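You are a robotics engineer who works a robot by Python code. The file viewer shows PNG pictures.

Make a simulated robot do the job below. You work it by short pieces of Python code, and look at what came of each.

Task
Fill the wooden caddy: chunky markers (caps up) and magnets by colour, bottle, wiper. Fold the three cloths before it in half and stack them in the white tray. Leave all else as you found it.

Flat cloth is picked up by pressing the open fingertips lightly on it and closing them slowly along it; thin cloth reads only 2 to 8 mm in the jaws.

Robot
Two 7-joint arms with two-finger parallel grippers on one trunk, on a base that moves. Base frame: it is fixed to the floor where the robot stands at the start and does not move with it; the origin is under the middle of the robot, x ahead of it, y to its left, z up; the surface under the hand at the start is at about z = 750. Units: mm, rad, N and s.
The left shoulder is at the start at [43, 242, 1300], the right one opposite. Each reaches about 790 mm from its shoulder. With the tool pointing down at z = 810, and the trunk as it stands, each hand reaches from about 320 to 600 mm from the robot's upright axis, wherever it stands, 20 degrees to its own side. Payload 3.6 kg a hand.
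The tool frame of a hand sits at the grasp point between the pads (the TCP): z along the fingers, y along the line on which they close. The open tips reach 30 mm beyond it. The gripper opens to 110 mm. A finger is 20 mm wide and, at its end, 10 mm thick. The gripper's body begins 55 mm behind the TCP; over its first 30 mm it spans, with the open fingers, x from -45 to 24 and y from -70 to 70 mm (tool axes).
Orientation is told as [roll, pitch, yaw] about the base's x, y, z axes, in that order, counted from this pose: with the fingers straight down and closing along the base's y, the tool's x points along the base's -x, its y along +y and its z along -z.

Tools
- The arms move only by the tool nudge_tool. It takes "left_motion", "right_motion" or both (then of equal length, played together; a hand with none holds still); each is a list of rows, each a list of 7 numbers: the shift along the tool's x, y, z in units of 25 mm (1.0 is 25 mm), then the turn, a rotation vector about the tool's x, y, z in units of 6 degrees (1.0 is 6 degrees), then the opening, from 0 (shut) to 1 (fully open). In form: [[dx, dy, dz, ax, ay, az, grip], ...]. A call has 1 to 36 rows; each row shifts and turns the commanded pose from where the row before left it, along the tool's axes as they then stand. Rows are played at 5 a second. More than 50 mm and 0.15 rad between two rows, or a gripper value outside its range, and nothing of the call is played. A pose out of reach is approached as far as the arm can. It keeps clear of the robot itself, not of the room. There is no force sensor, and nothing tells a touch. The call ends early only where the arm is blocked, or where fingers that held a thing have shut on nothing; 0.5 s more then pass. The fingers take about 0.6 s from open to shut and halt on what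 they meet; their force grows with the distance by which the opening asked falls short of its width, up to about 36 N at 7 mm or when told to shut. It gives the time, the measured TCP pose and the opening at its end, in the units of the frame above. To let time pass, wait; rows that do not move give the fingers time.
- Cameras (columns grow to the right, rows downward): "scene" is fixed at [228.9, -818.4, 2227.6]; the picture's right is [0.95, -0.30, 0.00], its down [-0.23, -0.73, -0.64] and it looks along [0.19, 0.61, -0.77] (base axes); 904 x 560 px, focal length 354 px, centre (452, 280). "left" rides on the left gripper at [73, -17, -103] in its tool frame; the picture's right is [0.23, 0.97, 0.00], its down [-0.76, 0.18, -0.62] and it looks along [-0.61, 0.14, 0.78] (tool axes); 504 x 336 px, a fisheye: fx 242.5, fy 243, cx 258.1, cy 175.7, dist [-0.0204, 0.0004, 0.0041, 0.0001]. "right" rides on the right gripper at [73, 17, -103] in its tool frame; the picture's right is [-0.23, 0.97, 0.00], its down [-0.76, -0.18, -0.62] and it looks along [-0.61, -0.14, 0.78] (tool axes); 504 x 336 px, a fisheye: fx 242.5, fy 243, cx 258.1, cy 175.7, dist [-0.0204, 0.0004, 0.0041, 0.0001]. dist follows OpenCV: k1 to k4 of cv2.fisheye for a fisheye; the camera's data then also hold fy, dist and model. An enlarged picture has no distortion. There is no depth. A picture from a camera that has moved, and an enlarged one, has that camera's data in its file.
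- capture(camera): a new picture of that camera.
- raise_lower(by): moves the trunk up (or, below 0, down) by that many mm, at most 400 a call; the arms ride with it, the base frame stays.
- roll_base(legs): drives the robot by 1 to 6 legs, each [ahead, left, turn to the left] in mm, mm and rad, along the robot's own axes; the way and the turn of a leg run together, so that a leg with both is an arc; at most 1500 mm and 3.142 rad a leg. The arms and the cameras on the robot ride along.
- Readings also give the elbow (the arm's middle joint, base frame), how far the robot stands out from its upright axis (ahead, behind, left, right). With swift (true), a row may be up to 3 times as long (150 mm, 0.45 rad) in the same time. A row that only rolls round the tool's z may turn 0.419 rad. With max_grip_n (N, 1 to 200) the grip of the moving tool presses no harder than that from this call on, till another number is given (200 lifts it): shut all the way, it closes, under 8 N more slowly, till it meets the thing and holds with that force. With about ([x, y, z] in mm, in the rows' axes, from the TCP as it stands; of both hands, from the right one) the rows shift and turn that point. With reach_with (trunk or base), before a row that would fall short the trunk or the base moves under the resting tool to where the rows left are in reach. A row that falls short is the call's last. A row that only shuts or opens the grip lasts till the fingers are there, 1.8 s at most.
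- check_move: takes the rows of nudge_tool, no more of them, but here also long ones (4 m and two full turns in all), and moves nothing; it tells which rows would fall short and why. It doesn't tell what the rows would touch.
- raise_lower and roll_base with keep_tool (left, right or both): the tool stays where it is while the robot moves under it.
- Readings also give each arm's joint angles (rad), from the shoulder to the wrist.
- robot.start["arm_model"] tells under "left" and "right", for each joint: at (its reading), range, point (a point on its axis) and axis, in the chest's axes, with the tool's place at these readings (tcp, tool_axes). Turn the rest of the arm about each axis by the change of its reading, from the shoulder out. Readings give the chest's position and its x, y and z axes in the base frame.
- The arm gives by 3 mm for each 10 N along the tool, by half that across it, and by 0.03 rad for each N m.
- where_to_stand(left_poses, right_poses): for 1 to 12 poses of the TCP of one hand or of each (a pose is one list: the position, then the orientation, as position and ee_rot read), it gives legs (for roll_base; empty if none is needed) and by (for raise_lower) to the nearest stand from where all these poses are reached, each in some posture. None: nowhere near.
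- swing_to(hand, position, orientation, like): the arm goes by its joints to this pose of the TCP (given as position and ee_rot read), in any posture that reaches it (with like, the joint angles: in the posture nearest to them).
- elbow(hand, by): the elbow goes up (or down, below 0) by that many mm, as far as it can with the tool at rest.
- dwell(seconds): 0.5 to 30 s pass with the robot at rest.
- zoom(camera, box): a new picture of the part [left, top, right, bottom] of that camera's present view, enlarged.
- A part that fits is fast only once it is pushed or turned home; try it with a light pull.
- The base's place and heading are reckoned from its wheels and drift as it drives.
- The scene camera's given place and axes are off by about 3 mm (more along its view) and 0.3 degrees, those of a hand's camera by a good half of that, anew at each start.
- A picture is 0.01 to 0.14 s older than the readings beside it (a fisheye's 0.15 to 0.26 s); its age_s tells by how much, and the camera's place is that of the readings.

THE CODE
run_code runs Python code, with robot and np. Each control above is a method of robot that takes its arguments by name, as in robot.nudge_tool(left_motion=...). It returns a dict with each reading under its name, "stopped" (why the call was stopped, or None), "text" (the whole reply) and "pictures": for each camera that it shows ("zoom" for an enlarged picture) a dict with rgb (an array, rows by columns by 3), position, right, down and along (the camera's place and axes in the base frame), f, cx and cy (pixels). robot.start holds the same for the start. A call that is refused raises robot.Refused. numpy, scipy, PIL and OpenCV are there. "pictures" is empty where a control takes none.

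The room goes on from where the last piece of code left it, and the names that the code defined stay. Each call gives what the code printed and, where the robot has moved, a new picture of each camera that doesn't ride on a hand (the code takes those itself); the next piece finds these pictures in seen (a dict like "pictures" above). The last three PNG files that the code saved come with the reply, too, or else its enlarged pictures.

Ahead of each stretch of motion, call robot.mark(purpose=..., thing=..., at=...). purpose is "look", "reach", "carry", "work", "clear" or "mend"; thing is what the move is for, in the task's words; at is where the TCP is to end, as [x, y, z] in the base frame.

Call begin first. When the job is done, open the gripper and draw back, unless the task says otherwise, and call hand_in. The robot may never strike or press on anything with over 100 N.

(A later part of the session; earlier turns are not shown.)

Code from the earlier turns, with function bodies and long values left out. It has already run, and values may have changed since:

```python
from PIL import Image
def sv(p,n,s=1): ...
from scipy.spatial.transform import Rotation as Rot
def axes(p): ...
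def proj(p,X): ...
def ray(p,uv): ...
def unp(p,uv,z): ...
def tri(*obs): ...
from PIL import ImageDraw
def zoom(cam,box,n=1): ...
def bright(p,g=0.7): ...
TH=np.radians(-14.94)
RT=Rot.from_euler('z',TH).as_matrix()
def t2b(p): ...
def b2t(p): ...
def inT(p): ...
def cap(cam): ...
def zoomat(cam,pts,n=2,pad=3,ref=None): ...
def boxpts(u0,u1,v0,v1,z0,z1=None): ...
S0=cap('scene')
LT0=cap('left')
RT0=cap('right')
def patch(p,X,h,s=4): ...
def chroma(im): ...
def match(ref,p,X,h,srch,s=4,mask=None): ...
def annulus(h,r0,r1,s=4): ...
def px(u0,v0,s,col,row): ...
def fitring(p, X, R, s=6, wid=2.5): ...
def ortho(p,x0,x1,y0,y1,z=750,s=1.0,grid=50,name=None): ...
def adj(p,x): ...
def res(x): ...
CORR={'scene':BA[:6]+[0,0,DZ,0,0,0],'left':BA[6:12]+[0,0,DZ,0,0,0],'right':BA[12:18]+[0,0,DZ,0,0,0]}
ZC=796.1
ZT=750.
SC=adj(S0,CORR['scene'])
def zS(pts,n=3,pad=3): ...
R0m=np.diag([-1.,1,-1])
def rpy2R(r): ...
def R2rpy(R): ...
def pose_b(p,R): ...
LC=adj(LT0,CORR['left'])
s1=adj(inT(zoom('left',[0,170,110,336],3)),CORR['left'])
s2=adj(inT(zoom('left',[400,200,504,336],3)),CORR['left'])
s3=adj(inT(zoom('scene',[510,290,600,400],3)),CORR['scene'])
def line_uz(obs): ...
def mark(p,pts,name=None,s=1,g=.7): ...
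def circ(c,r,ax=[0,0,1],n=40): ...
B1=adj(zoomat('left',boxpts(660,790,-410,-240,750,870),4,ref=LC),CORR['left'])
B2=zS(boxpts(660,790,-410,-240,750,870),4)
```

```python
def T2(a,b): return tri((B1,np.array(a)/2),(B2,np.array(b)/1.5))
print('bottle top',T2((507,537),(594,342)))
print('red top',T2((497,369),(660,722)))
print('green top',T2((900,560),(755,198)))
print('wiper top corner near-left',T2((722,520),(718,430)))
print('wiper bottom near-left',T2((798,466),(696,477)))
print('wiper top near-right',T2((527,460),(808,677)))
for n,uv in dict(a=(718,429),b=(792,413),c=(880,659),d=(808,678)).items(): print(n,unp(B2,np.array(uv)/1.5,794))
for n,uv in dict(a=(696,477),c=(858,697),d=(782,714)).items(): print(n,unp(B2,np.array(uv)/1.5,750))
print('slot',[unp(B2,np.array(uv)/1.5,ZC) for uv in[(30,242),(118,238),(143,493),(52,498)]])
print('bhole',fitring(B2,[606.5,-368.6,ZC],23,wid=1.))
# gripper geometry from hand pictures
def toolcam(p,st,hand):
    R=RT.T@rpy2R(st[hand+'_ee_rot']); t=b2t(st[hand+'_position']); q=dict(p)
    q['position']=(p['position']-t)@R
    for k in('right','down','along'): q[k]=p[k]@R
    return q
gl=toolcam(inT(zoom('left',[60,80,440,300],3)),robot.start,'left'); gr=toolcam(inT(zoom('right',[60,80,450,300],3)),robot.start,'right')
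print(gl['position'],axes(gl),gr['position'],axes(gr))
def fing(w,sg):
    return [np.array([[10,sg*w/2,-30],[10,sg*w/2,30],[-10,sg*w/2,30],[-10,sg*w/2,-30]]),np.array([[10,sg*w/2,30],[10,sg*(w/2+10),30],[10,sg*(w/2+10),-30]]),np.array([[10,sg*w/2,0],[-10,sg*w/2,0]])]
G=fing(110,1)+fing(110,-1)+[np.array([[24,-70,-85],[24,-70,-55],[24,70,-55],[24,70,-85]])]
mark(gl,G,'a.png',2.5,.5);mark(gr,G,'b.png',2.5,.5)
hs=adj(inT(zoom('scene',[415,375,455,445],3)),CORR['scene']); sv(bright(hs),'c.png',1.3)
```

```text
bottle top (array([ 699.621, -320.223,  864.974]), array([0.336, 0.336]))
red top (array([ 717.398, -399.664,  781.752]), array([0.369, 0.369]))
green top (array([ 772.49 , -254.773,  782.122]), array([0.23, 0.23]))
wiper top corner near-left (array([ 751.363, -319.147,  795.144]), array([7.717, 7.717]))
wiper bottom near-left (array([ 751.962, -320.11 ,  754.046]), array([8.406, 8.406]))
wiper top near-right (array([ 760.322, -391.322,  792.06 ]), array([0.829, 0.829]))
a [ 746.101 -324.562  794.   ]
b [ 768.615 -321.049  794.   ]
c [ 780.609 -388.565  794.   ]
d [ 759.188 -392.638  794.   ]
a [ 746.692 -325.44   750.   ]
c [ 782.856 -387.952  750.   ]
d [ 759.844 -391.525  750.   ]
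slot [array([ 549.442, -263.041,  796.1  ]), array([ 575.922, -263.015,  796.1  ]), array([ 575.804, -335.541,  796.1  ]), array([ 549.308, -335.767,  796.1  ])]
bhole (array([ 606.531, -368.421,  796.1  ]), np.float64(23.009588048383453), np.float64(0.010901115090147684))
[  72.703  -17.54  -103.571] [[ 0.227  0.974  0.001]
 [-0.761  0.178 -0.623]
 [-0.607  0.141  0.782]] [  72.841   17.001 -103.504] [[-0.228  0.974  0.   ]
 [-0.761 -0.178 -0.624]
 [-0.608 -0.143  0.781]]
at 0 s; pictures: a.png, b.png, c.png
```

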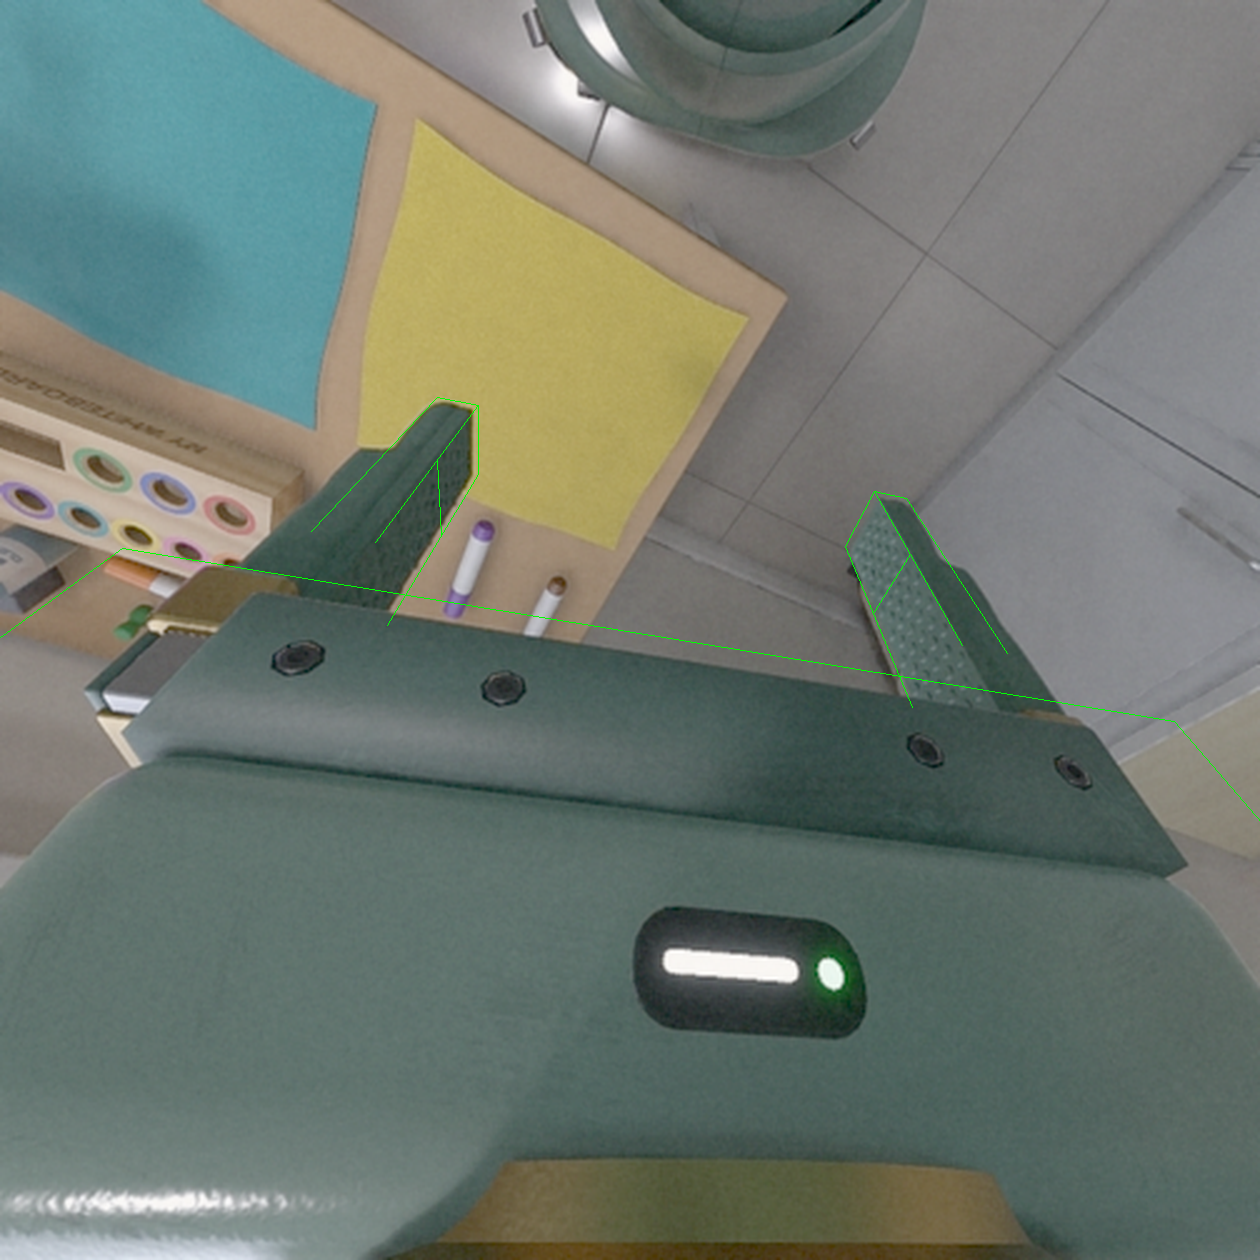

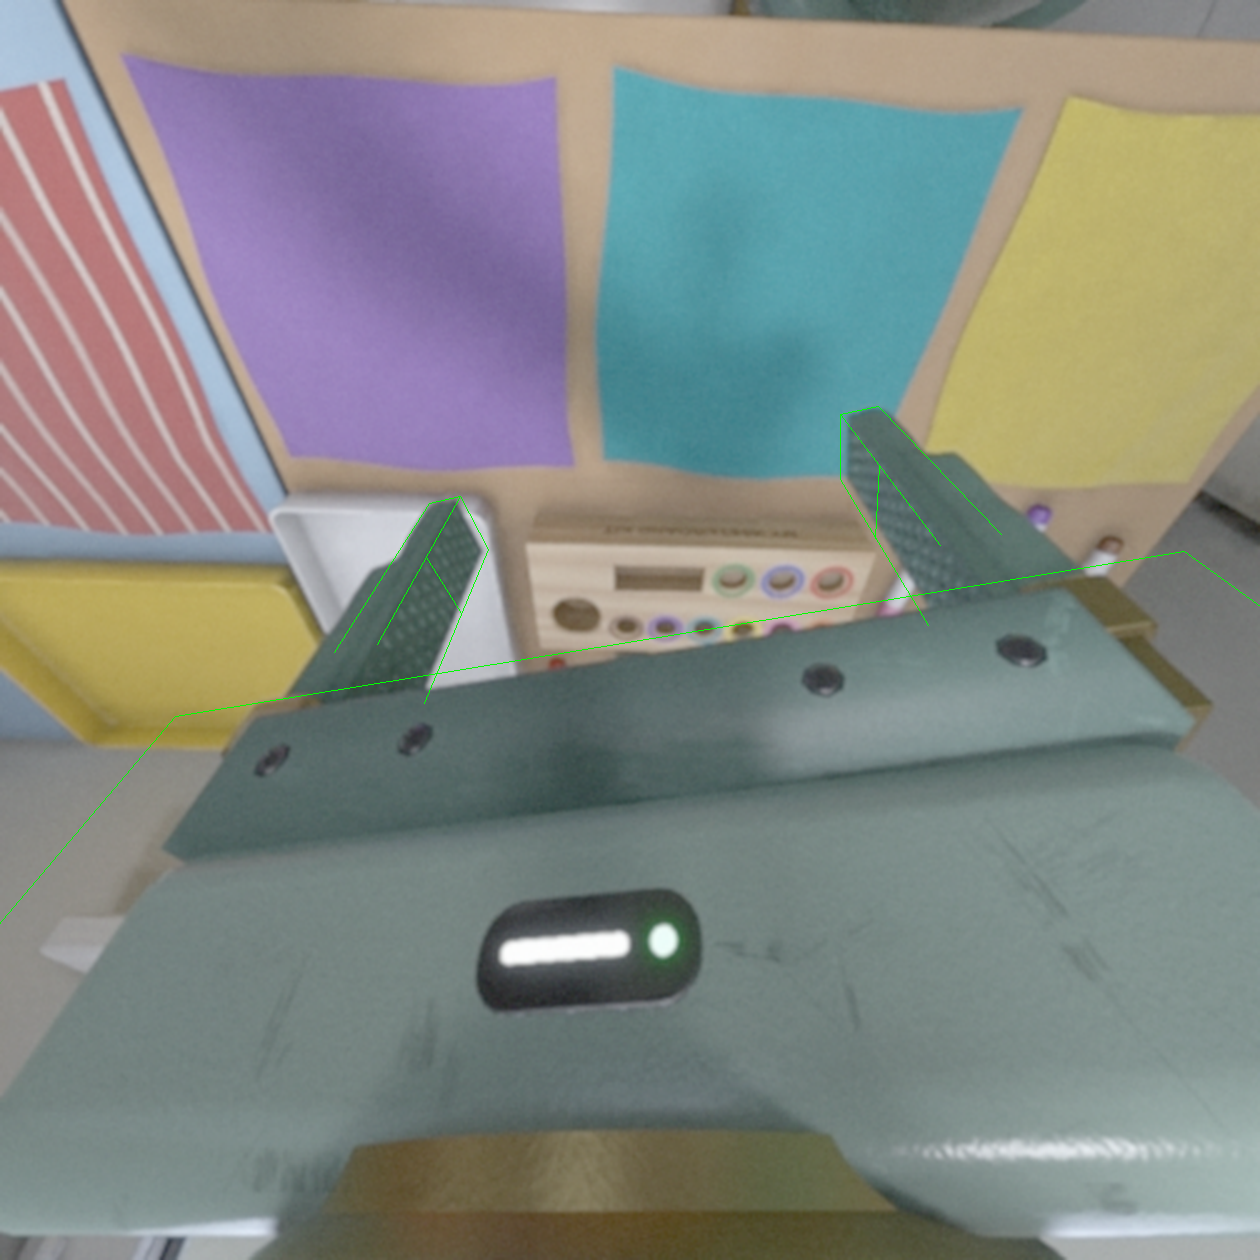

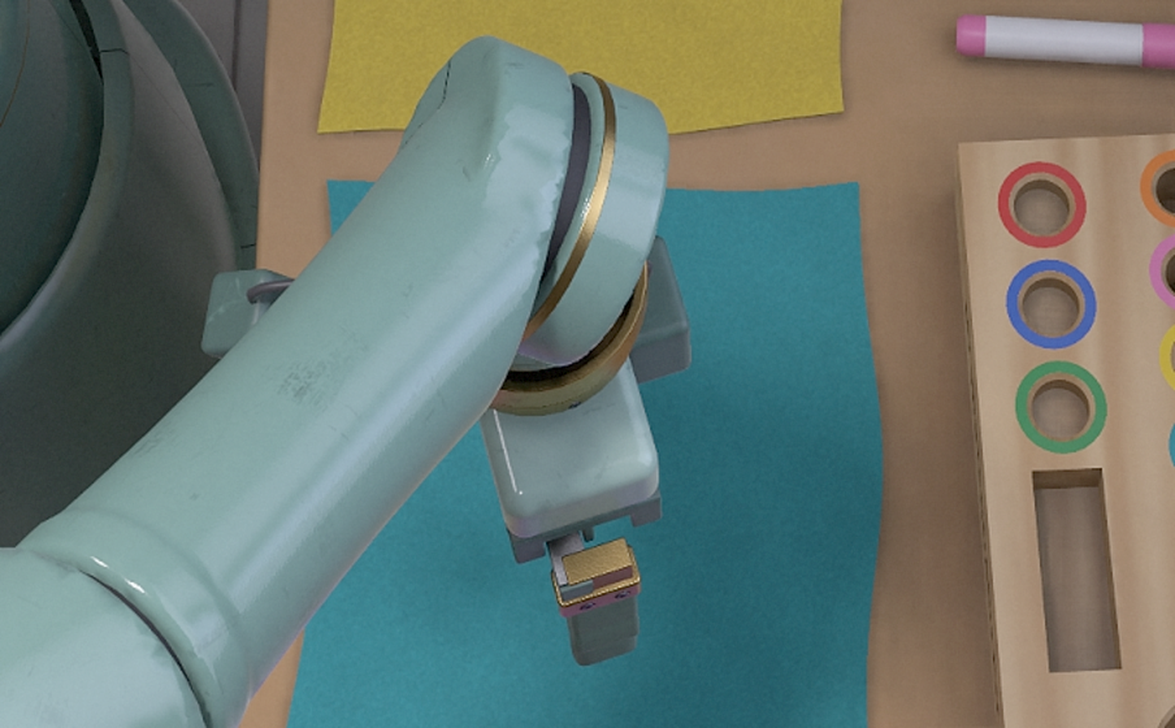

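```python
AM=robot.start['arm_model']
def rodr(a,t):
    K=np.array([[0,-a[2],a[1]],[a[2],0,-a[0]],[-a[1],a[0],0]]); return np.eye(3)+np.sin(t)*K+(1-np.cos(t))*K@K
MD={}
for h in AM:
    m=AM[h]; ax=np.array(m['axis']);ax/=np.linalg.norm(ax,axis=1,keepdims=True)
    Rt=np.array(m['tool_axes']).T; U,_,Vt=np.linalg.svd(Rt)
    MD[h]=dict(at=np.array(m['at']),rng=np.array(m['range']),pt=np.array(m['point']),ax=ax,tcp=np.array(m['tcp']),R=U@Vt)
def fk(h,q,full=False):
    m=MD[h];R=np.eye(3);t=np.zeros(3);P=[];A=[]
    for i in range(7):
        p=R@m['pt'][i]+t;a=R@m['ax'][i];P.append(p);A.append(a)
        Q=rodr(a,q[i]-m['at'][i]);R=Q@R;t=Q@(t-p)+p
    x=R@m['tcp']+t;Rr=R@m['R']
    return (x,Rr,np.array(P),np.array(A)) if full else (x,Rr)
print(fk('right',np.zeros(7),True))
print(fk('left',np.zeros(7),True))
ST=robot.start
def poseB(st,h): return np.array(st[h+'_position']),rpy2R(st[h+'_ee_rot'])
def row(p0,R0,p1,R1,g):
    return [*map(float,R0.T@(p1-p0)/25),*map(float,Rot.from_matrix(R0.T@R1).as_rotvec()/np.radians(6)),float(g)]
p0,Ra=poseB(ST,'right')
Rf=Rot.from_euler('y',-np.pi/2).as_matrix()@R0m
for z in(800,950,1100):
  for x in(800,900,1000):
    r=robot.check_move(right_motion=[row(p0,Ra,np.array([x,-242,z]),Rf,1)]); print(x,z,r['text'])
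print(r.keys())
sv(S0,'a.png')
```

```text
(array([  19.773, -241.617, -789.814]), array([[-1.,  0.,  0.],
       [ 0.,  1., -0.],
       [-0., -0., -1.]]), array([[  19.5  , -173.4  ,    0.3  ],
       [  19.498, -241.4  ,    0.3  ],
       [  19.585, -241.447,  -93.332],
       [  48.8  , -241.439, -311.779],
       [  19.661, -241.521, -403.991],
       [  19.678, -241.548, -599.828],
       [  19.717, -241.543, -654.84 ]]), array([[ 0.   , -1.   ,  0.   ],
       [-1.   ,  0.   , -0.   ],
       [ 0.   , -0.   , -1.   ],
       [-0.   , -1.   ,  0.   ],
       [ 0.   , -0.   , -1.   ],
       [ 0.   , -0.866, -0.5  ],
       [ 0.   , -0.   , -1.   ]]))
(array([  19.85 ,  241.773, -789.732]), array([[-1.,  0.,  0.],
       [ 0.,  1., -0.],
       [-0., -0., -1.]]), array([[  19.5  ,  173.9  ,    0.2  ],
       [  19.514,  242.   ,    0.186],
       [  19.512,  241.961,  -93.495],
       [  48.783,  241.898, -311.781],
       [  19.661,  241.91 , -403.879],
       [  19.781,  241.913, -599.709],
       [  19.836,  241.829, -654.728]]), array([[ 0.   , -1.   ,  0.   ],
       [ 1.   ,  0.   ,  0.   ],
       [-0.   ,  0.   ,  1.   ],
       [-0.   , -1.   ,  0.   ],
       [-0.   ,  0.   ,  1.   ],
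       [-0.   , -0.866,  0.5  ],
       [-0.   ,  0.   ,  1.   ]]))
800 800 right hand would fall short: row 1 (row 1: the arm is stretched; short by 131.0 mm and 0.349 rad; the last pose is in reach with the trunk moved by -250.0 mm; with reach_with the robot looks for a place from which the rows are in reach)
900 800 right hand would fall short: row 1 (row 1: the arm is stretched; short by 212.0 mm and 0.506 rad; the last pose is in reach with the trunk moved by -350.0 mm; with reach_with the robot looks for a place from which the rows are in reach)
1000 800 right hand would fall short: row 1 (row 1: the arm is stretched; short by 305.0 mm and 0.628 rad; no clear posture reaches the last pose from here; it does with the base 200.0 mm ahead and 0.0 to the left and the trunk moved by -300.0; with reach_with the robot looks for a place from which the rows are in reach)
800 950 right hand would fall short: row 1 (row 1: the arm is stretched; short by 57.0 mm and 0.157 rad; the last pose is in reach with the trunk moved by -200.0 mm; with reach_with the robot looks for a place from which the rows are in reach)
900 950 right hand would fall short: row 1 (row 1: the arm is stretched; short by 145.0 mm and 0.367 rad; the last pose is in reach with the trunk moved by -350.0 mm; with reach_with the robot looks for a place from which the rows are in reach)
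1000 950 right hand would fall short: row 1 (row 1: the arm is stretched; short by 245.0 mm and 0.524 rad; no clear posture reaches the last pose from here; it does with the base 200.0 mm ahead and 0.0 to the left and the trunk moved by -300.0; with reach_with the robot looks for a place from which the rows are in reach)
800 1100 every row is in reach
900 1100 right hand would fall short: row 1 (row 1: the arm is stretched; short by 98.0 mm and 0.244 rad; the last pose is in reach with the trunk moved by -250.0 mm; with reach_with the robot looks for a place from which the rows are in reach)
1000 1100 right hand would fall short: row 1 (row 1: the arm is stretched; short by 206.0 mm and 0.436 rad; no clear posture reaches the last pose from here; it does with the base 200.0 mm ahead and 0.0 to the left and the trunk moved by -150.0; with reach_with the robot looks for a place from which the rows are in reach)
dict_keys(['stopped', 'text', 'right hand would fall short', 'pictures'])
at 0 s; pictures: scene, a.png
```

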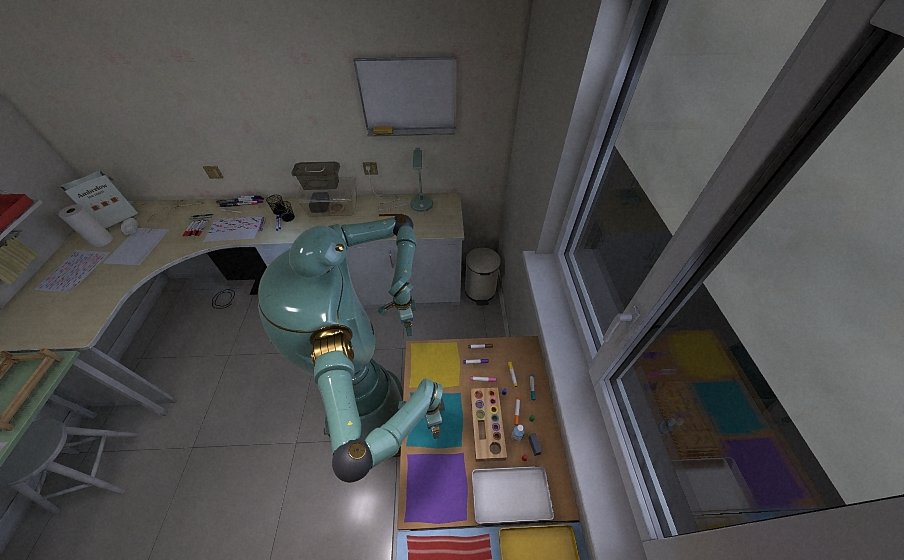

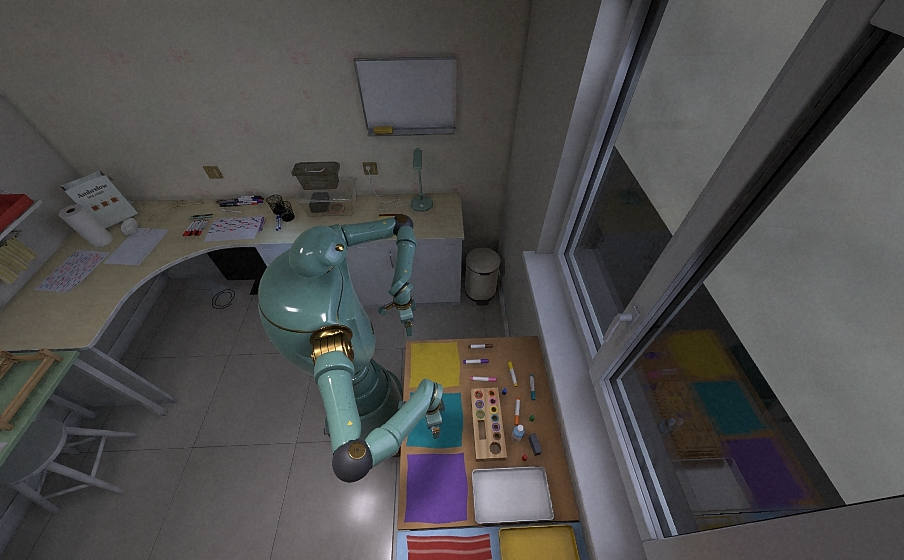

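```python
import re,time
def lvl(x,z):
    r=robot.check_move(right_motion=[row(p0,Ra,np.array([x,-242,z]),Rf,1)])['text']
    if 'every row' in r: return 0
    m=re.search(r'is in reach with the trunk moved by (-?[\d.]+)',r)
    return int(float(m.group(1))) if m else (None if 'no clear' in r else 'p')
t=time.time()
for z in(650,800,1000,1200):
    print(z,[(x,lvl(x,z)) for x in range(760,1001,20)],time.time()-t)
sv(S0,'a.png',.2)
```

```text
650 [(760, -300), (780, -350), (800, -350), (820, -350), (840, -400), (860, -400), (880, -400), (900, -400), (920, -400), (940, -400), (960, None), (980, None), (1000, None)] 3.263967752456665
800 [(760, -200), (780, -250), (800, -250), (820, -300), (840, -300), (860, -300), (880, -350), (900, -350), (920, -400), (940, -350), (960, -400), (980, -400), (1000, None)] 6.1491782665252686
1000 [(760, -100), (780, -100), (800, -150), (820, -200), (840, -200), (860, -250), (880, -300), (900, -350), (920, -400), (940, -300), (960, -350), (980, -400), (1000, None)] 8.872096061706543
1200 [(760, 0), (780, 0), (800, 0), (820, 0), (840, -50), (860, -100), (880, -200), (900, -300), (920, None), (940, None), (960, None), (980, None), (1000, None)] 11.411767959594727
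at 0 s; pictures: scene, a.png
```

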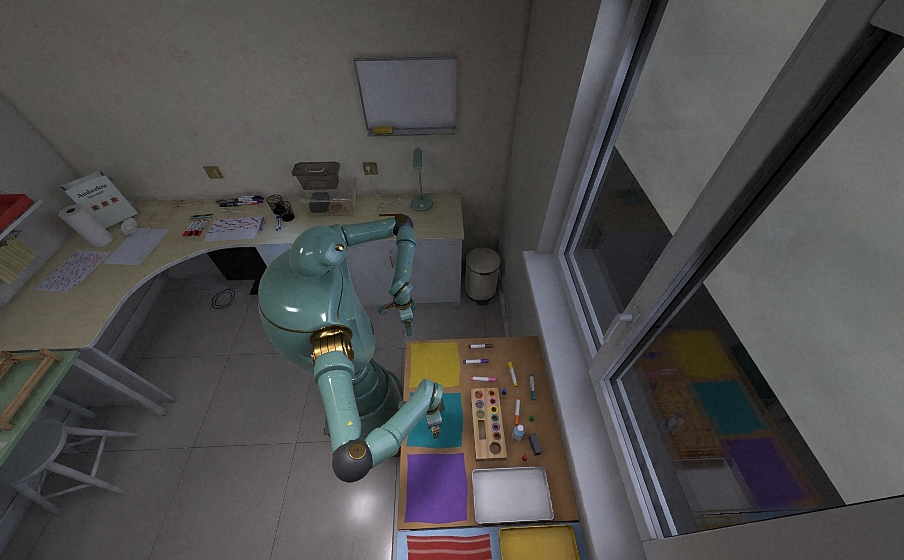

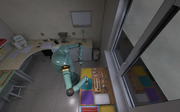

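```python
k1=adj(inT(zoom('left',[150,0,420,60],2)),CORR['left']);k2=adj(inT(zoom('scene',[310,320,420,440],3)),CORR['scene'])
c0=b2t([0.8,-3.6,0])
def rc(r,z,dx=0): return circ(c0+b2t([dx,0,z]),r,n=80)
ring=[rc(120,750),rc(120,850),rc(250,80),rc(200,400),rc(160,550),rc(200,1100)]
mark(k1,ring,'a.png',2,.5);mark(k2,ring,'b.png',1.4,.5)
```

```text
at 0 s; pictures: a.png, b.png
```

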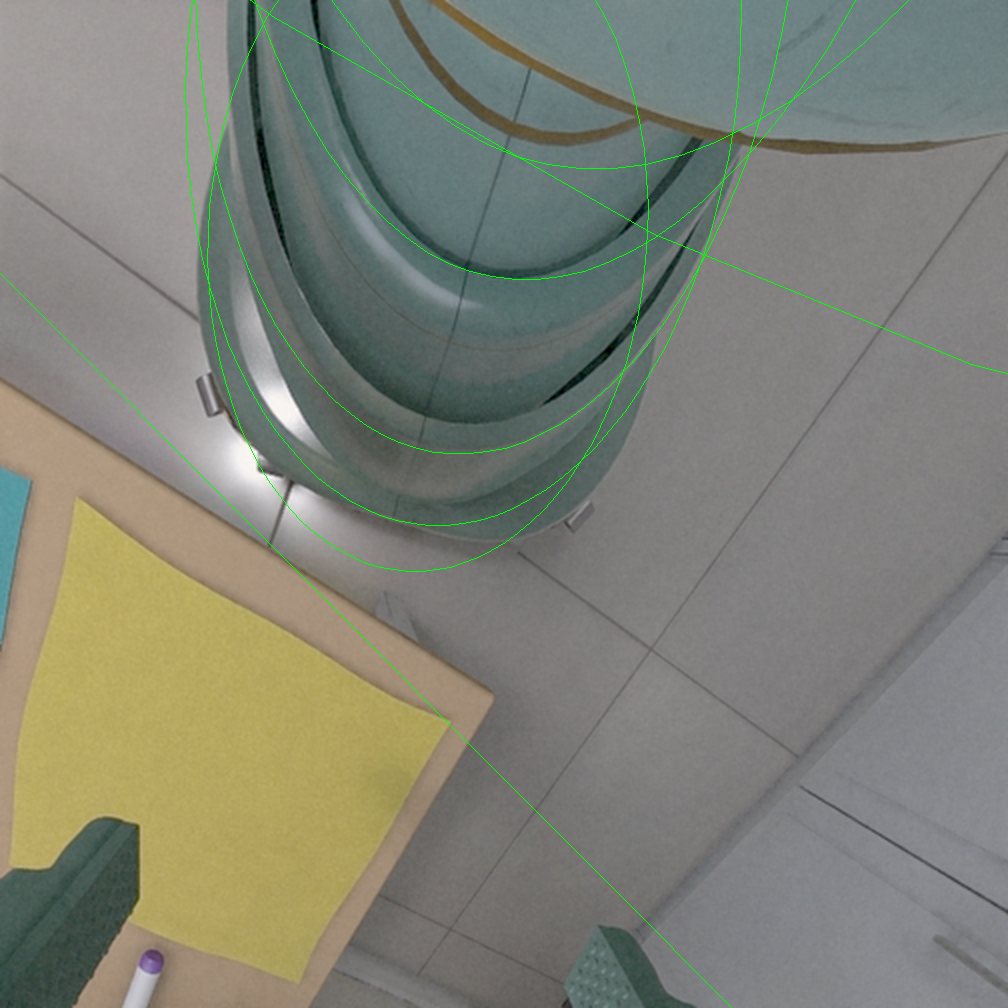

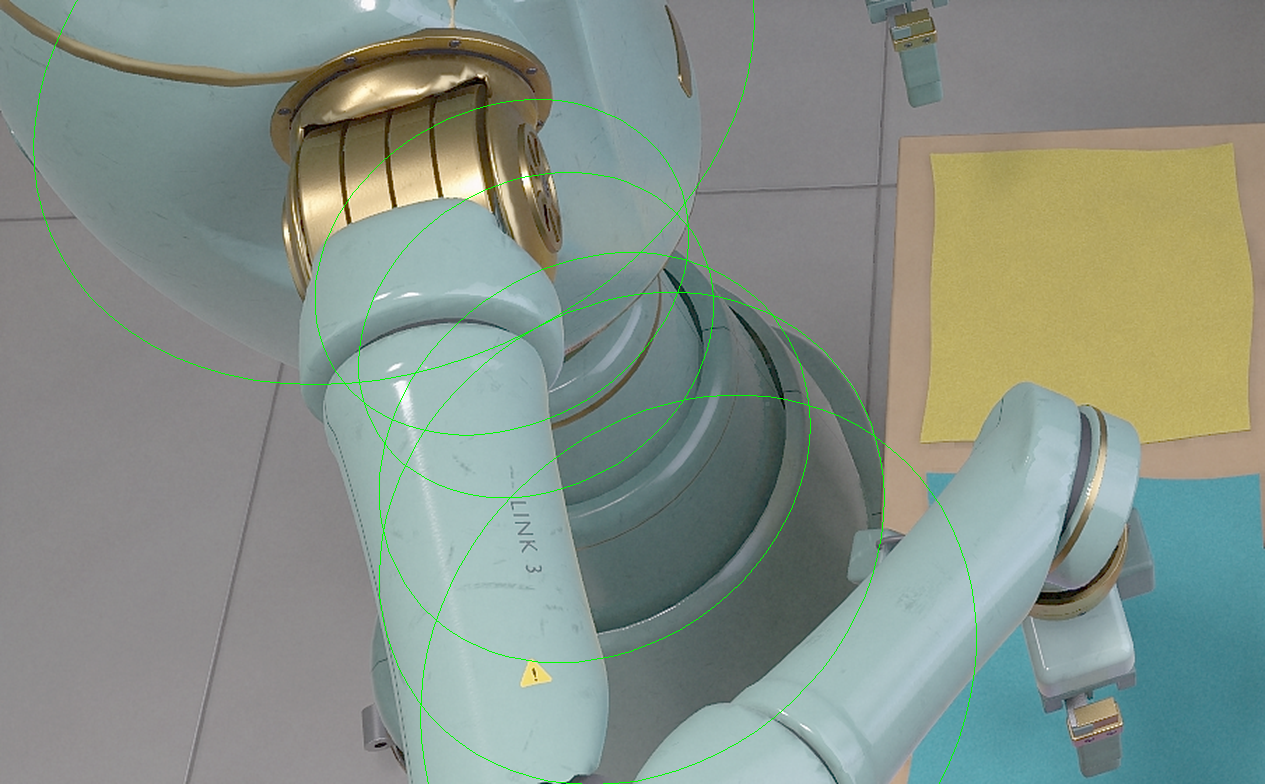

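```python
print('leg',unp(k1,[387/2,593/2],0))
def ws(L=None,R=None):
    kw={}
    if L: kw['left_poses']=[pose_b(*x) for x in L]
    if R: kw['right_poses']=[pose_b(*x) for x in R]
    r=robot.where_to_stand(**kw)
    if not r.get('legs'): return r['text']
    l=np.array(r['legs']); return b2t([l[0,0],l[0,1],0])[:2], np.degrees(l[:,2].sum()-TH), r['by']
for u in(680,720,750,780,810):
    print(u,ws([([u,0,780],R0m)],[([u,-450,780],R0m)]))
    print(u,ws([([u,-100,780],R0m)],[([u,-350,780],R0m)]))
for u in(760,790,820,850):
    print(u,ws(None,[([u,-450,780],R0m),([u,-250,780],R0m)]))
sv(S0,'a.png',.2)
```

```text
leg [267.038  96.573   0.   ]
680 (array([ 130.471, -198.059]), np.float64(-0.07149423242756978), -200.0)
680 (array([ 130.471, -198.059]), np.float64(-0.07149423242756978), -200.0)
720 (array([ 149.807, -270.523]), np.float64(-0.07149423242756978), -200.0)
720 (array([ 149.807, -270.523]), np.float64(-0.07149423242756978), -200.0)
750 (array([ 149.807, -270.523]), np.float64(-0.07149423242756978), -200.0)
750 (array([ 149.807, -270.523]), np.float64(-0.07149423242756978), -200.0)
780 (array([ 149.807, -270.523]), np.float64(-0.07149423242756978), -200.0)
780 (array([ 149.807, -270.523]), np.float64(-0.07149423242756978), -200.0)
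810 legs: None
by: None
810 (array([541.047, 299.614]), np.float64(-45.04868115019719), -200.0)
760 (array([ 130.471, -198.059]), np.float64(29.951494232427567), -200.0)
790 (array([ 130.471, -198.059]), np.float64(29.951494232427567), -200.0)
820 (array([ 130.471, -198.059]), np.float64(44.96298846485514), -200.0)
850 (array([ 130.471, -198.059]), np.float64(44.96298846485514), -200.0)
at 0 s; pictures: scene, a.png
```

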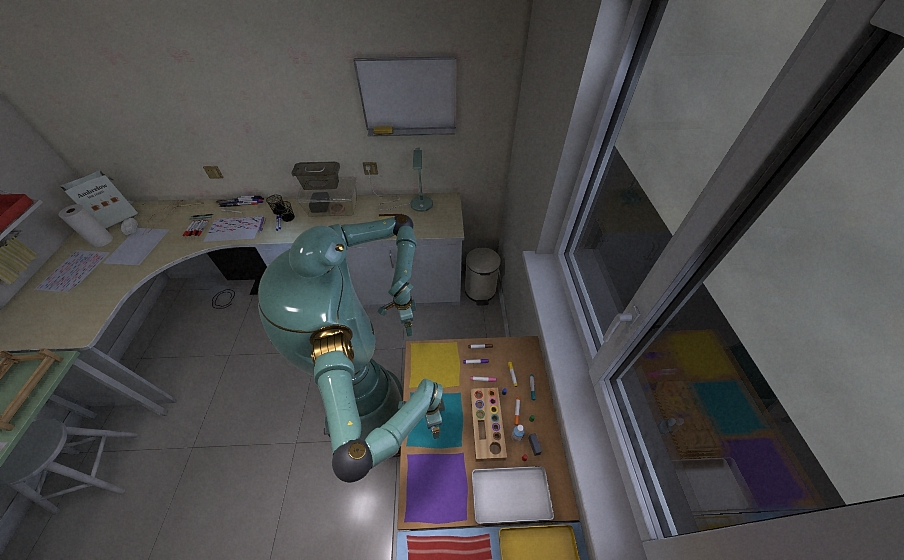

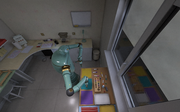

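```python
def poseT(st,h): return b2t(st[h+'_position']),RT.T@rpy2R(st[h+'_ee_rot'])
def boxlines(x0,x1,y0,y1,z0,z1):
    L=[]
    for z in(z0,z1): L.append(np.array([[x0,y0,z],[x1,y0,z],[x1,y1,z],[x0,y1,z],[x0,y0,z]],float))
    for x in(x0,x1):
        for y in(y0,y1): L.append(np.array([[x,y,z0],[x,y,z1]],float))
    return L
out=[]
for h,sg in(('left',-1),('right',1)):
    t,R=poseT(ST,h)
    G=boxlines(-24,24,-52,52,-118,-55)+boxlines(-45,-24,-25,25,-112,-60)+boxlines(60,100,sg*17-20,sg*17+20,-130,-90)+fing(110,1)+fing(110,-1)+[circ([0,0,-190],55)]
    G=[g@R.T+t for g in G]
    p=zS(np.vstack(G),3,pad=4)
    out.append(np.hstack([mark(p,G,None,1)[:,150:754],bright(p)['rgb'][:,150:754]]))
Image.fromarray(np.vstack(out)).save('a.png')
```

```text
at 0 s; pictures: a.png
```

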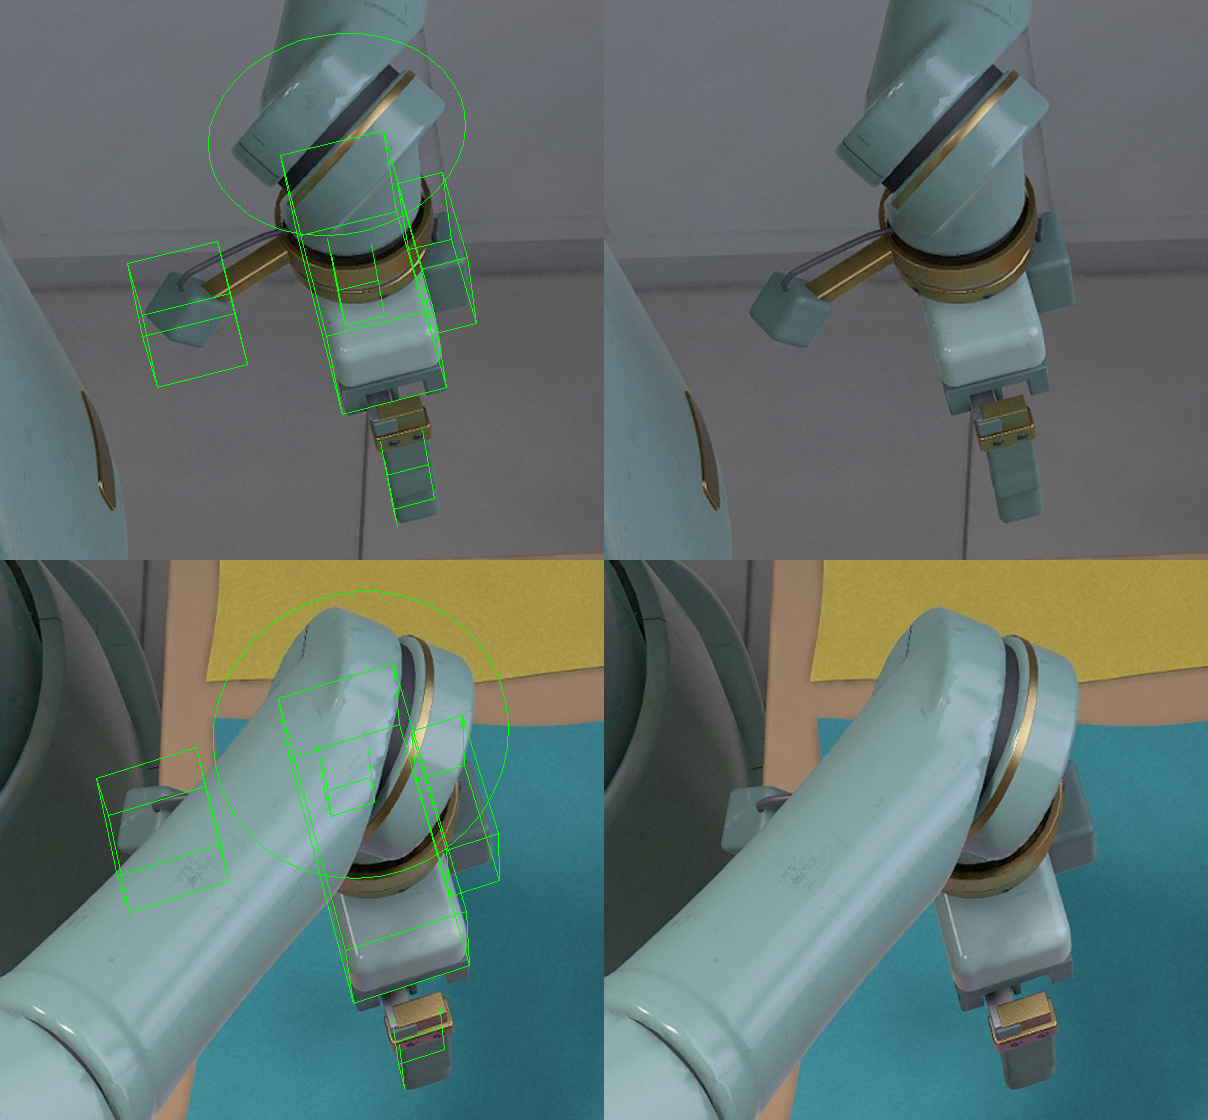

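```python
def unit(v): v=np.asarray(v,float); return v/np.linalg.norm(v)
def Rz(a): return rodr([0,0,1],np.radians(a))
def Ry(a): return rodr([0,1,0],np.radians(a))
def Rx(a): return rodr([1,0,0],np.radians(a))
def chest_of(u,v,hd,cx=80,cz=1100,pitch=12): return np.array([u,v,0])+Rz(hd)@[cx,0,cz],Rz(hd)@Ry(pitch)
def rotvec(R):
    w=np.array([R[2,1]-R[1,2],R[0,2]-R[2,0],R[1,0]-R[0,1]])/2; s=np.linalg.norm(w); c=(np.trace(R)-1)/2
    if s<1e-6 and c>0: return w
    if s<1e-3: return Rot.from_matrix(R).as_rotvec()
    return w/s*np.arctan2(s,c)
def ik(h,C,p,R,q0,it=40,mid=0.0):
    pc=C[1].T@(p-C[0]);Rc=C[1].T@R;q=np.array(q0,float);rg=MD[h]['rng']
    for k in range(it):
        x,Rr,P,A=fk(h,q,True); e=np.r_[(pc-x)/200,rotvec(Rc@Rr.T)]
        n=np.linalg.norm(e)
        if n<2e-3 and (k>3 or not mid): break
        J=np.vstack([np.cross(A,x-P).T/200,A.T])
        Ji=J.T@np.linalg.inv(J@J.T+(1e-3+.05*min(n,1)**2)*np.eye(6)); dq=Ji@e
        g=np.maximum(0,rg[:,0]+.3-q)-np.maximum(0,q-rg[:,1]+.3)
        dq+=(np.eye(7)-Ji@J)@(g*.5)
        dq*=min(1,.5/np.abs(dq).max())
        q=np.clip(q+dq,rg[:,0]+.02,rg[:,1]-.02)
    return q,n
def marg(h,q): rg=MD[h]['rng']; return np.minimum(q-rg[:,0],rg[:,1]-q).min()
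def sd_box(P,c,hs,R=None):
    d=P-c
    if R is not None: d=d@R
    q=np.abs(d)-hs; return np.linalg.norm(np.maximum(q,0),axis=1)+np.minimum(q.max(1),0)
def sd_cyl(P,c,r,z0,z1):
    q=np.stack([np.hypot(P[:,0]-c[0],P[:,1]-c[1])-r,np.abs(P[:,2]-(z0+z1)/2)-(z1-z0)/2],1); return np.linalg.norm(np.maximum(q,0),axis=1)+np.minimum(q.max(1),0)
def sd_cap(P,a,b,r):
    a=np.array(a,float);b=np.array(b,float);t=np.clip((P-a)@(b-a)/((b-a)@(b-a)),0,1); return np.linalg.norm(P-a-t[:,None]*(b-a),axis=1)-r
def BX(x0,x1,y0,y1,z0,z1): 
    c=np.array([x0+x1,y0+y1,z0+z1])/2;hs=np.array([x1-x0,y1-y0,z1-z0])/2; return lambda P:sd_box(P,c,hs)
MK=dict(brown=([539.3,86.7],[653,87.]),purple=([510.5,9.6],[624.7,10.]),pink=([537.2,-70.4],[651.3,-81.7]),yellow=([730.5,-114],[720,1.]),teal=([808.6,-63],[795.5,-176.3]),orange=([731.8,-163.3],[707.7,-275.5]))
MK={k:(np.r_[a,758.9],np.r_[b,758.9]) for k,(a,b) in MK.items()}
d=np.array([679.8,-129.4,759])-SC['position']; MG=dict(red=np.array([717.4,-399.7]),green=np.array([772.5,-254.8]),blue=(SC['position']+d*(782-SC['position'][2])/d[2])[:2]); print(MG)
BOT=np.array([699.6,-320.2]);WIP=np.array([763.6,-356.7]);WANG=10.5
ENV=dict(table=BX(246,877,-1400,134,700,750),wall=BX(880,1000,-2000,2000,0,960),sill=BX(828,1000,-2000,700,950,980),window=BX(940,1100,-2000,700,950,2500),caddy=BX(531,646,-403,-132.5,750,ZC),
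 bottle=lambda P:np.minimum(sd_cyl(P,BOT,20,750,830),sd_cyl(P,BOT,12,830,865)),wiper=lambda P:sd_box(P,np.r_[WIP,772],np.array([11.5,34.5,22]),Rz(WANG)),
 tray=lambda P:np.abs(sd_box(P*[1,1,0],np.array([650,-517,0]),np.array([135,82,1000])))*(P[:,2]<785)+np.hypot(sd_box(P*[1,1,0],np.array([650,-517,0]),np.array([135,82,1000])),P[:,2]-785)*(P[:,2]>=785))
for k,(a,b) in MK.items(): ENV[k]=lambda P,a=a,b=b:sd_cap(P,a+unit(b-a)*7,b-unit(b-a)*7,9)
for k,c in MG.items(): ENV['m'+k]=lambda P,c=c:sd_cyl(P,c,10,750,782)
def boxcloud(x0,x1,y0,y1,z0,z1,st=9):
    g=[np.linspace(a,b,max(2,int(np.ceil((b-a)/st))+1)) for a,b in((x0,x1),(y0,y1),(z0,z1))]
    P=np.stack(np.meshgrid(*g,indexing='ij'),-1).reshape(-1,3)
    return P[(np.isclose(P,[x0,y0,z0])|np.isclose(P,[x1,y1,z1])).any(1)]
BODY={h:np.vstack([boxcloud(-24,24,-53,53,-118,-55),boxcloud(-45,-24,-18,18,-110,-62),boxcloud(62,97,sg*19-16,sg*19+16,-128,-94),boxcloud(30,66,sg*12-6,sg*12+6,-132,-112)]) for h,sg in(('left',-1),('right',1))}
FING=np.vstack([boxcloud(-10,10,0,10,0,30,5),boxcloud(-10,10,0,15,-40,0,7),boxcloud(-12,12,0,16,-55,-40,7)])
def fingers(w): f=FING+[0,w/2,0]; return np.vstack([f,f*[1,-1,1]])
def armsph(h,C,q):
    x,R,P,A=fk(h,q,True); P=P@C[1].T+C[0]; x=C[1]@x+C[0]; z=C[1]@R[:,2]
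    S=[P[1]+(P[3]-P[1])*t for t in np.linspace(0,1,7)];r=[58]*7
    S+=[P[4]+(P[5]-P[4])*t for t in np.linspace(0,1,7)];r+=[48,45,42,40,40,42,50]
    S+=[x-z*160,x-z*135];r+=[38,36]
    return np.array(S),np.array(r),P
def clear(h,p,R,w,C=None,q=None,skip=(),fskip=('table',),env=None):
    env=env or ENV
    B=BODY[h]@R.T+p;Fg=fingers(w)@R.T+p
    if q is not None: S,r,_=armsph(h,C,q)
    else: S=np.array([p-R[:,2]*190,p-R[:,2]*160,p-R[:,2]*135]);r=np.array([50,38,36])
    out={}
    for k,f in env.items():
        out[k]=min(f(B).min(),(f(S)-r).min(),1e3 if (k in skip or k in fskip) else f(Fg).min())
    k=min(out,key=out.get); return round(float(out[k]),1),k
def Rzx(z,xh):
    z=unit(z);x=unit(xh-z*(z@xh)); return np.stack([x,np.cross(z,x),z],1)
UP=np.array([0,0,1.])
def mgrasp(name,al,cs,s,roll=0,tipgap=2.0,w=34):
    # al lean over the cap, cs=+1 camera on cap side; s distance of contact from tail; roll leans wrist toward the robot
    t,c=MK[name];a=unit(c-t);A=np.radians(al)
    R=Rzx(-np.cos(A)*UP-np.sin(A)*a,cs*a)
    if roll:
        sg=1 if (rodr(a,.1)@UP)[0]<0 else -1; R=rodr(a,sg*np.radians(roll))@R
    g=t+a*s
    low=(fingers(w)@R.T)[:,2].min()
    e=(ZT+tipgap-low-g[2])/(-R[2,2])
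    p=g-R[:,2]*e
    return p,R,R.T@(t-p),R.T@a
def mplace(hole,tl,at,az,ztail):
    # az azimuth the fingers point to
    zt=np.array([0,0,1.]);h=unit(zt-at*(at@zt));H=Rz(az)@[1,0,0]
    R=np.stack([UP,H,np.cross(UP,H)],1)@np.stack([at,h,np.cross(at,h)],1).T
    return np.r_[hole[:2],ztail]-R@tl,R
for n in MK:
    for cs in(1,-1):
        o=[]
        for al in(0,10,20,30,45,55):
            best=max(((clear('right' if n in('teal','orange') else 'left',*mgrasp(n,al,cs,s,rl)[:2],34,skip=[n]),s,rl) for s in(62,75,95) for rl in((0,10) if n=='teal' else (0,))),key=lambda x:(min(x[0][0],15),x[1],-x[2]))
            o.append((al,*best))
        print(n,cs,o)
```

```text
{'red': array([ 717.4, -399.7]), 'green': array([ 772.5, -254.8]), 'blue': array([ 675.884, -138.832])}
brown 1 [(0, (41.4, 'purple'), 95, 0), (10, (41.4, 'purple'), 95, 0), (20, (41.3, 'purple'), 95, 0), (30, (34.8, 'sill'), 95, 0), (45, (17.9, 'sill'), 75, 0), (55, (1.9, 'table'), 95, 0)]
brown -1 [(0, (41.4, 'purple'), 95, 0), (10, (41.4, 'purple'), 95, 0), (20, (41.3, 'purple'), 95, 0), (30, (34.8, 'sill'), 95, 0), (45, (17.9, 'sill'), 75, 0), (55, (21.1, 'sill'), 75, 0)]
purple 1 [(0, (41.0, 'brown'), 95, 0), (10, (40.9, 'brown'), 95, 0), (20, (40.7, 'brown'), 95, 0), (30, (39.8, 'brown'), 95, 0), (45, (25.6, 'sill'), 95, 0), (55, (1.9, 'table'), 95, 0)]
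purple -1 [(0, (41.0, 'brown'), 95, 0), (10, (40.9, 'brown'), 95, 0), (20, (40.7, 'brown'), 95, 0), (30, (39.8, 'brown'), 95, 0), (45, (25.6, 'sill'), 95, 0), (55, (23.5, 'yellow'), 75, 0)]
pink 1 [(0, (19.9, 'caddy'), 95, 0), (10, (19.3, 'caddy'), 95, 0), (20, (19.1, 'caddy'), 95, 0), (30, (19.1, 'caddy'), 95, 0), (45, (19.1, 'caddy'), 75, 0), (55, (1.9, 'table'), 75, 0)]
pink -1 [(0, (19.9, 'caddy'), 95, 0), (10, (19.3, 'caddy'), 95, 0), (20, (19.1, 'caddy'), 95, 0), (30, (19.1, 'caddy'), 95, 0), (45, (19.1, 'caddy'), 75, 0), (55, (9.2, 'mblue'), 75, 0)]
yellow 1 [(0, (56.1, 'sill'), 95, 0), (10, (59.5, 'sill'), 95, 0), (20, (61.9, 'pink'), 95, 0), (30, (62.5, 'pink'), 95, 0), (45, (28.2, 'table'), 95, 0), (55, (2.6, 'table'), 95, 0)]
yellow -1 [(0, (56.1, 'sill'), 95, 0), (10, (59.5, 'sill'), 95, 0), (20, (61.9, 'pink'), 95, 0), (30, (62.5, 'pink'), 95, 0), (45, (42.3, 'table'), 95, 0), (55, (26.1, 'table'), 95, 0)]
teal 1 [(0, (17.9, 'sill'), 95, 10), (10, (22.0, 'sill'), 95, 10), (20, (24.6, 'bottle'), 95, 10), (30, (23.8, 'bottle'), 75, 10), (45, (12.5, 'mgreen'), 62, 10), (55, (0.5, 'table'), 62, 10)]
teal -1 [(0, (17.9, 'sill'), 95, 10), (10, (22.0, 'sill'), 95, 10), (20, (23.9, 'sill'), 95, 10), (30, (26.0, 'orange'), 95, 10), (45, (15.1, 'mgreen'), 75, 10), (55, (7.8, 'mgreen'), 62, 0)]
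orange 1 [(0, (11.0, 'bottle'), 95, 0), (10, (5.1, 'bottle'), 95, 0), (20, (2.9, 'bottle'), 75, 0), (30, (-2.7, 'bottle'), 62, 0), (45, (-16.5, 'bottle'), 95, 0), (55, (-14.5, 'bottle'), 95, 0)]
orange -1 [(0, (17.1, 'mgreen'), 75, 0), (10, (17.4, 'mgreen'), 62, 0), (20, (0.1, 'bottle'), 62, 0), (30, (-9.7, 'bottle'), 62, 0), (45, (-16.5, 'bottle'), 95, 0), (55, (-14.5, 'bottle'), 95, 0)]
at 0 s; pictures: none, as the robot has not moved
```

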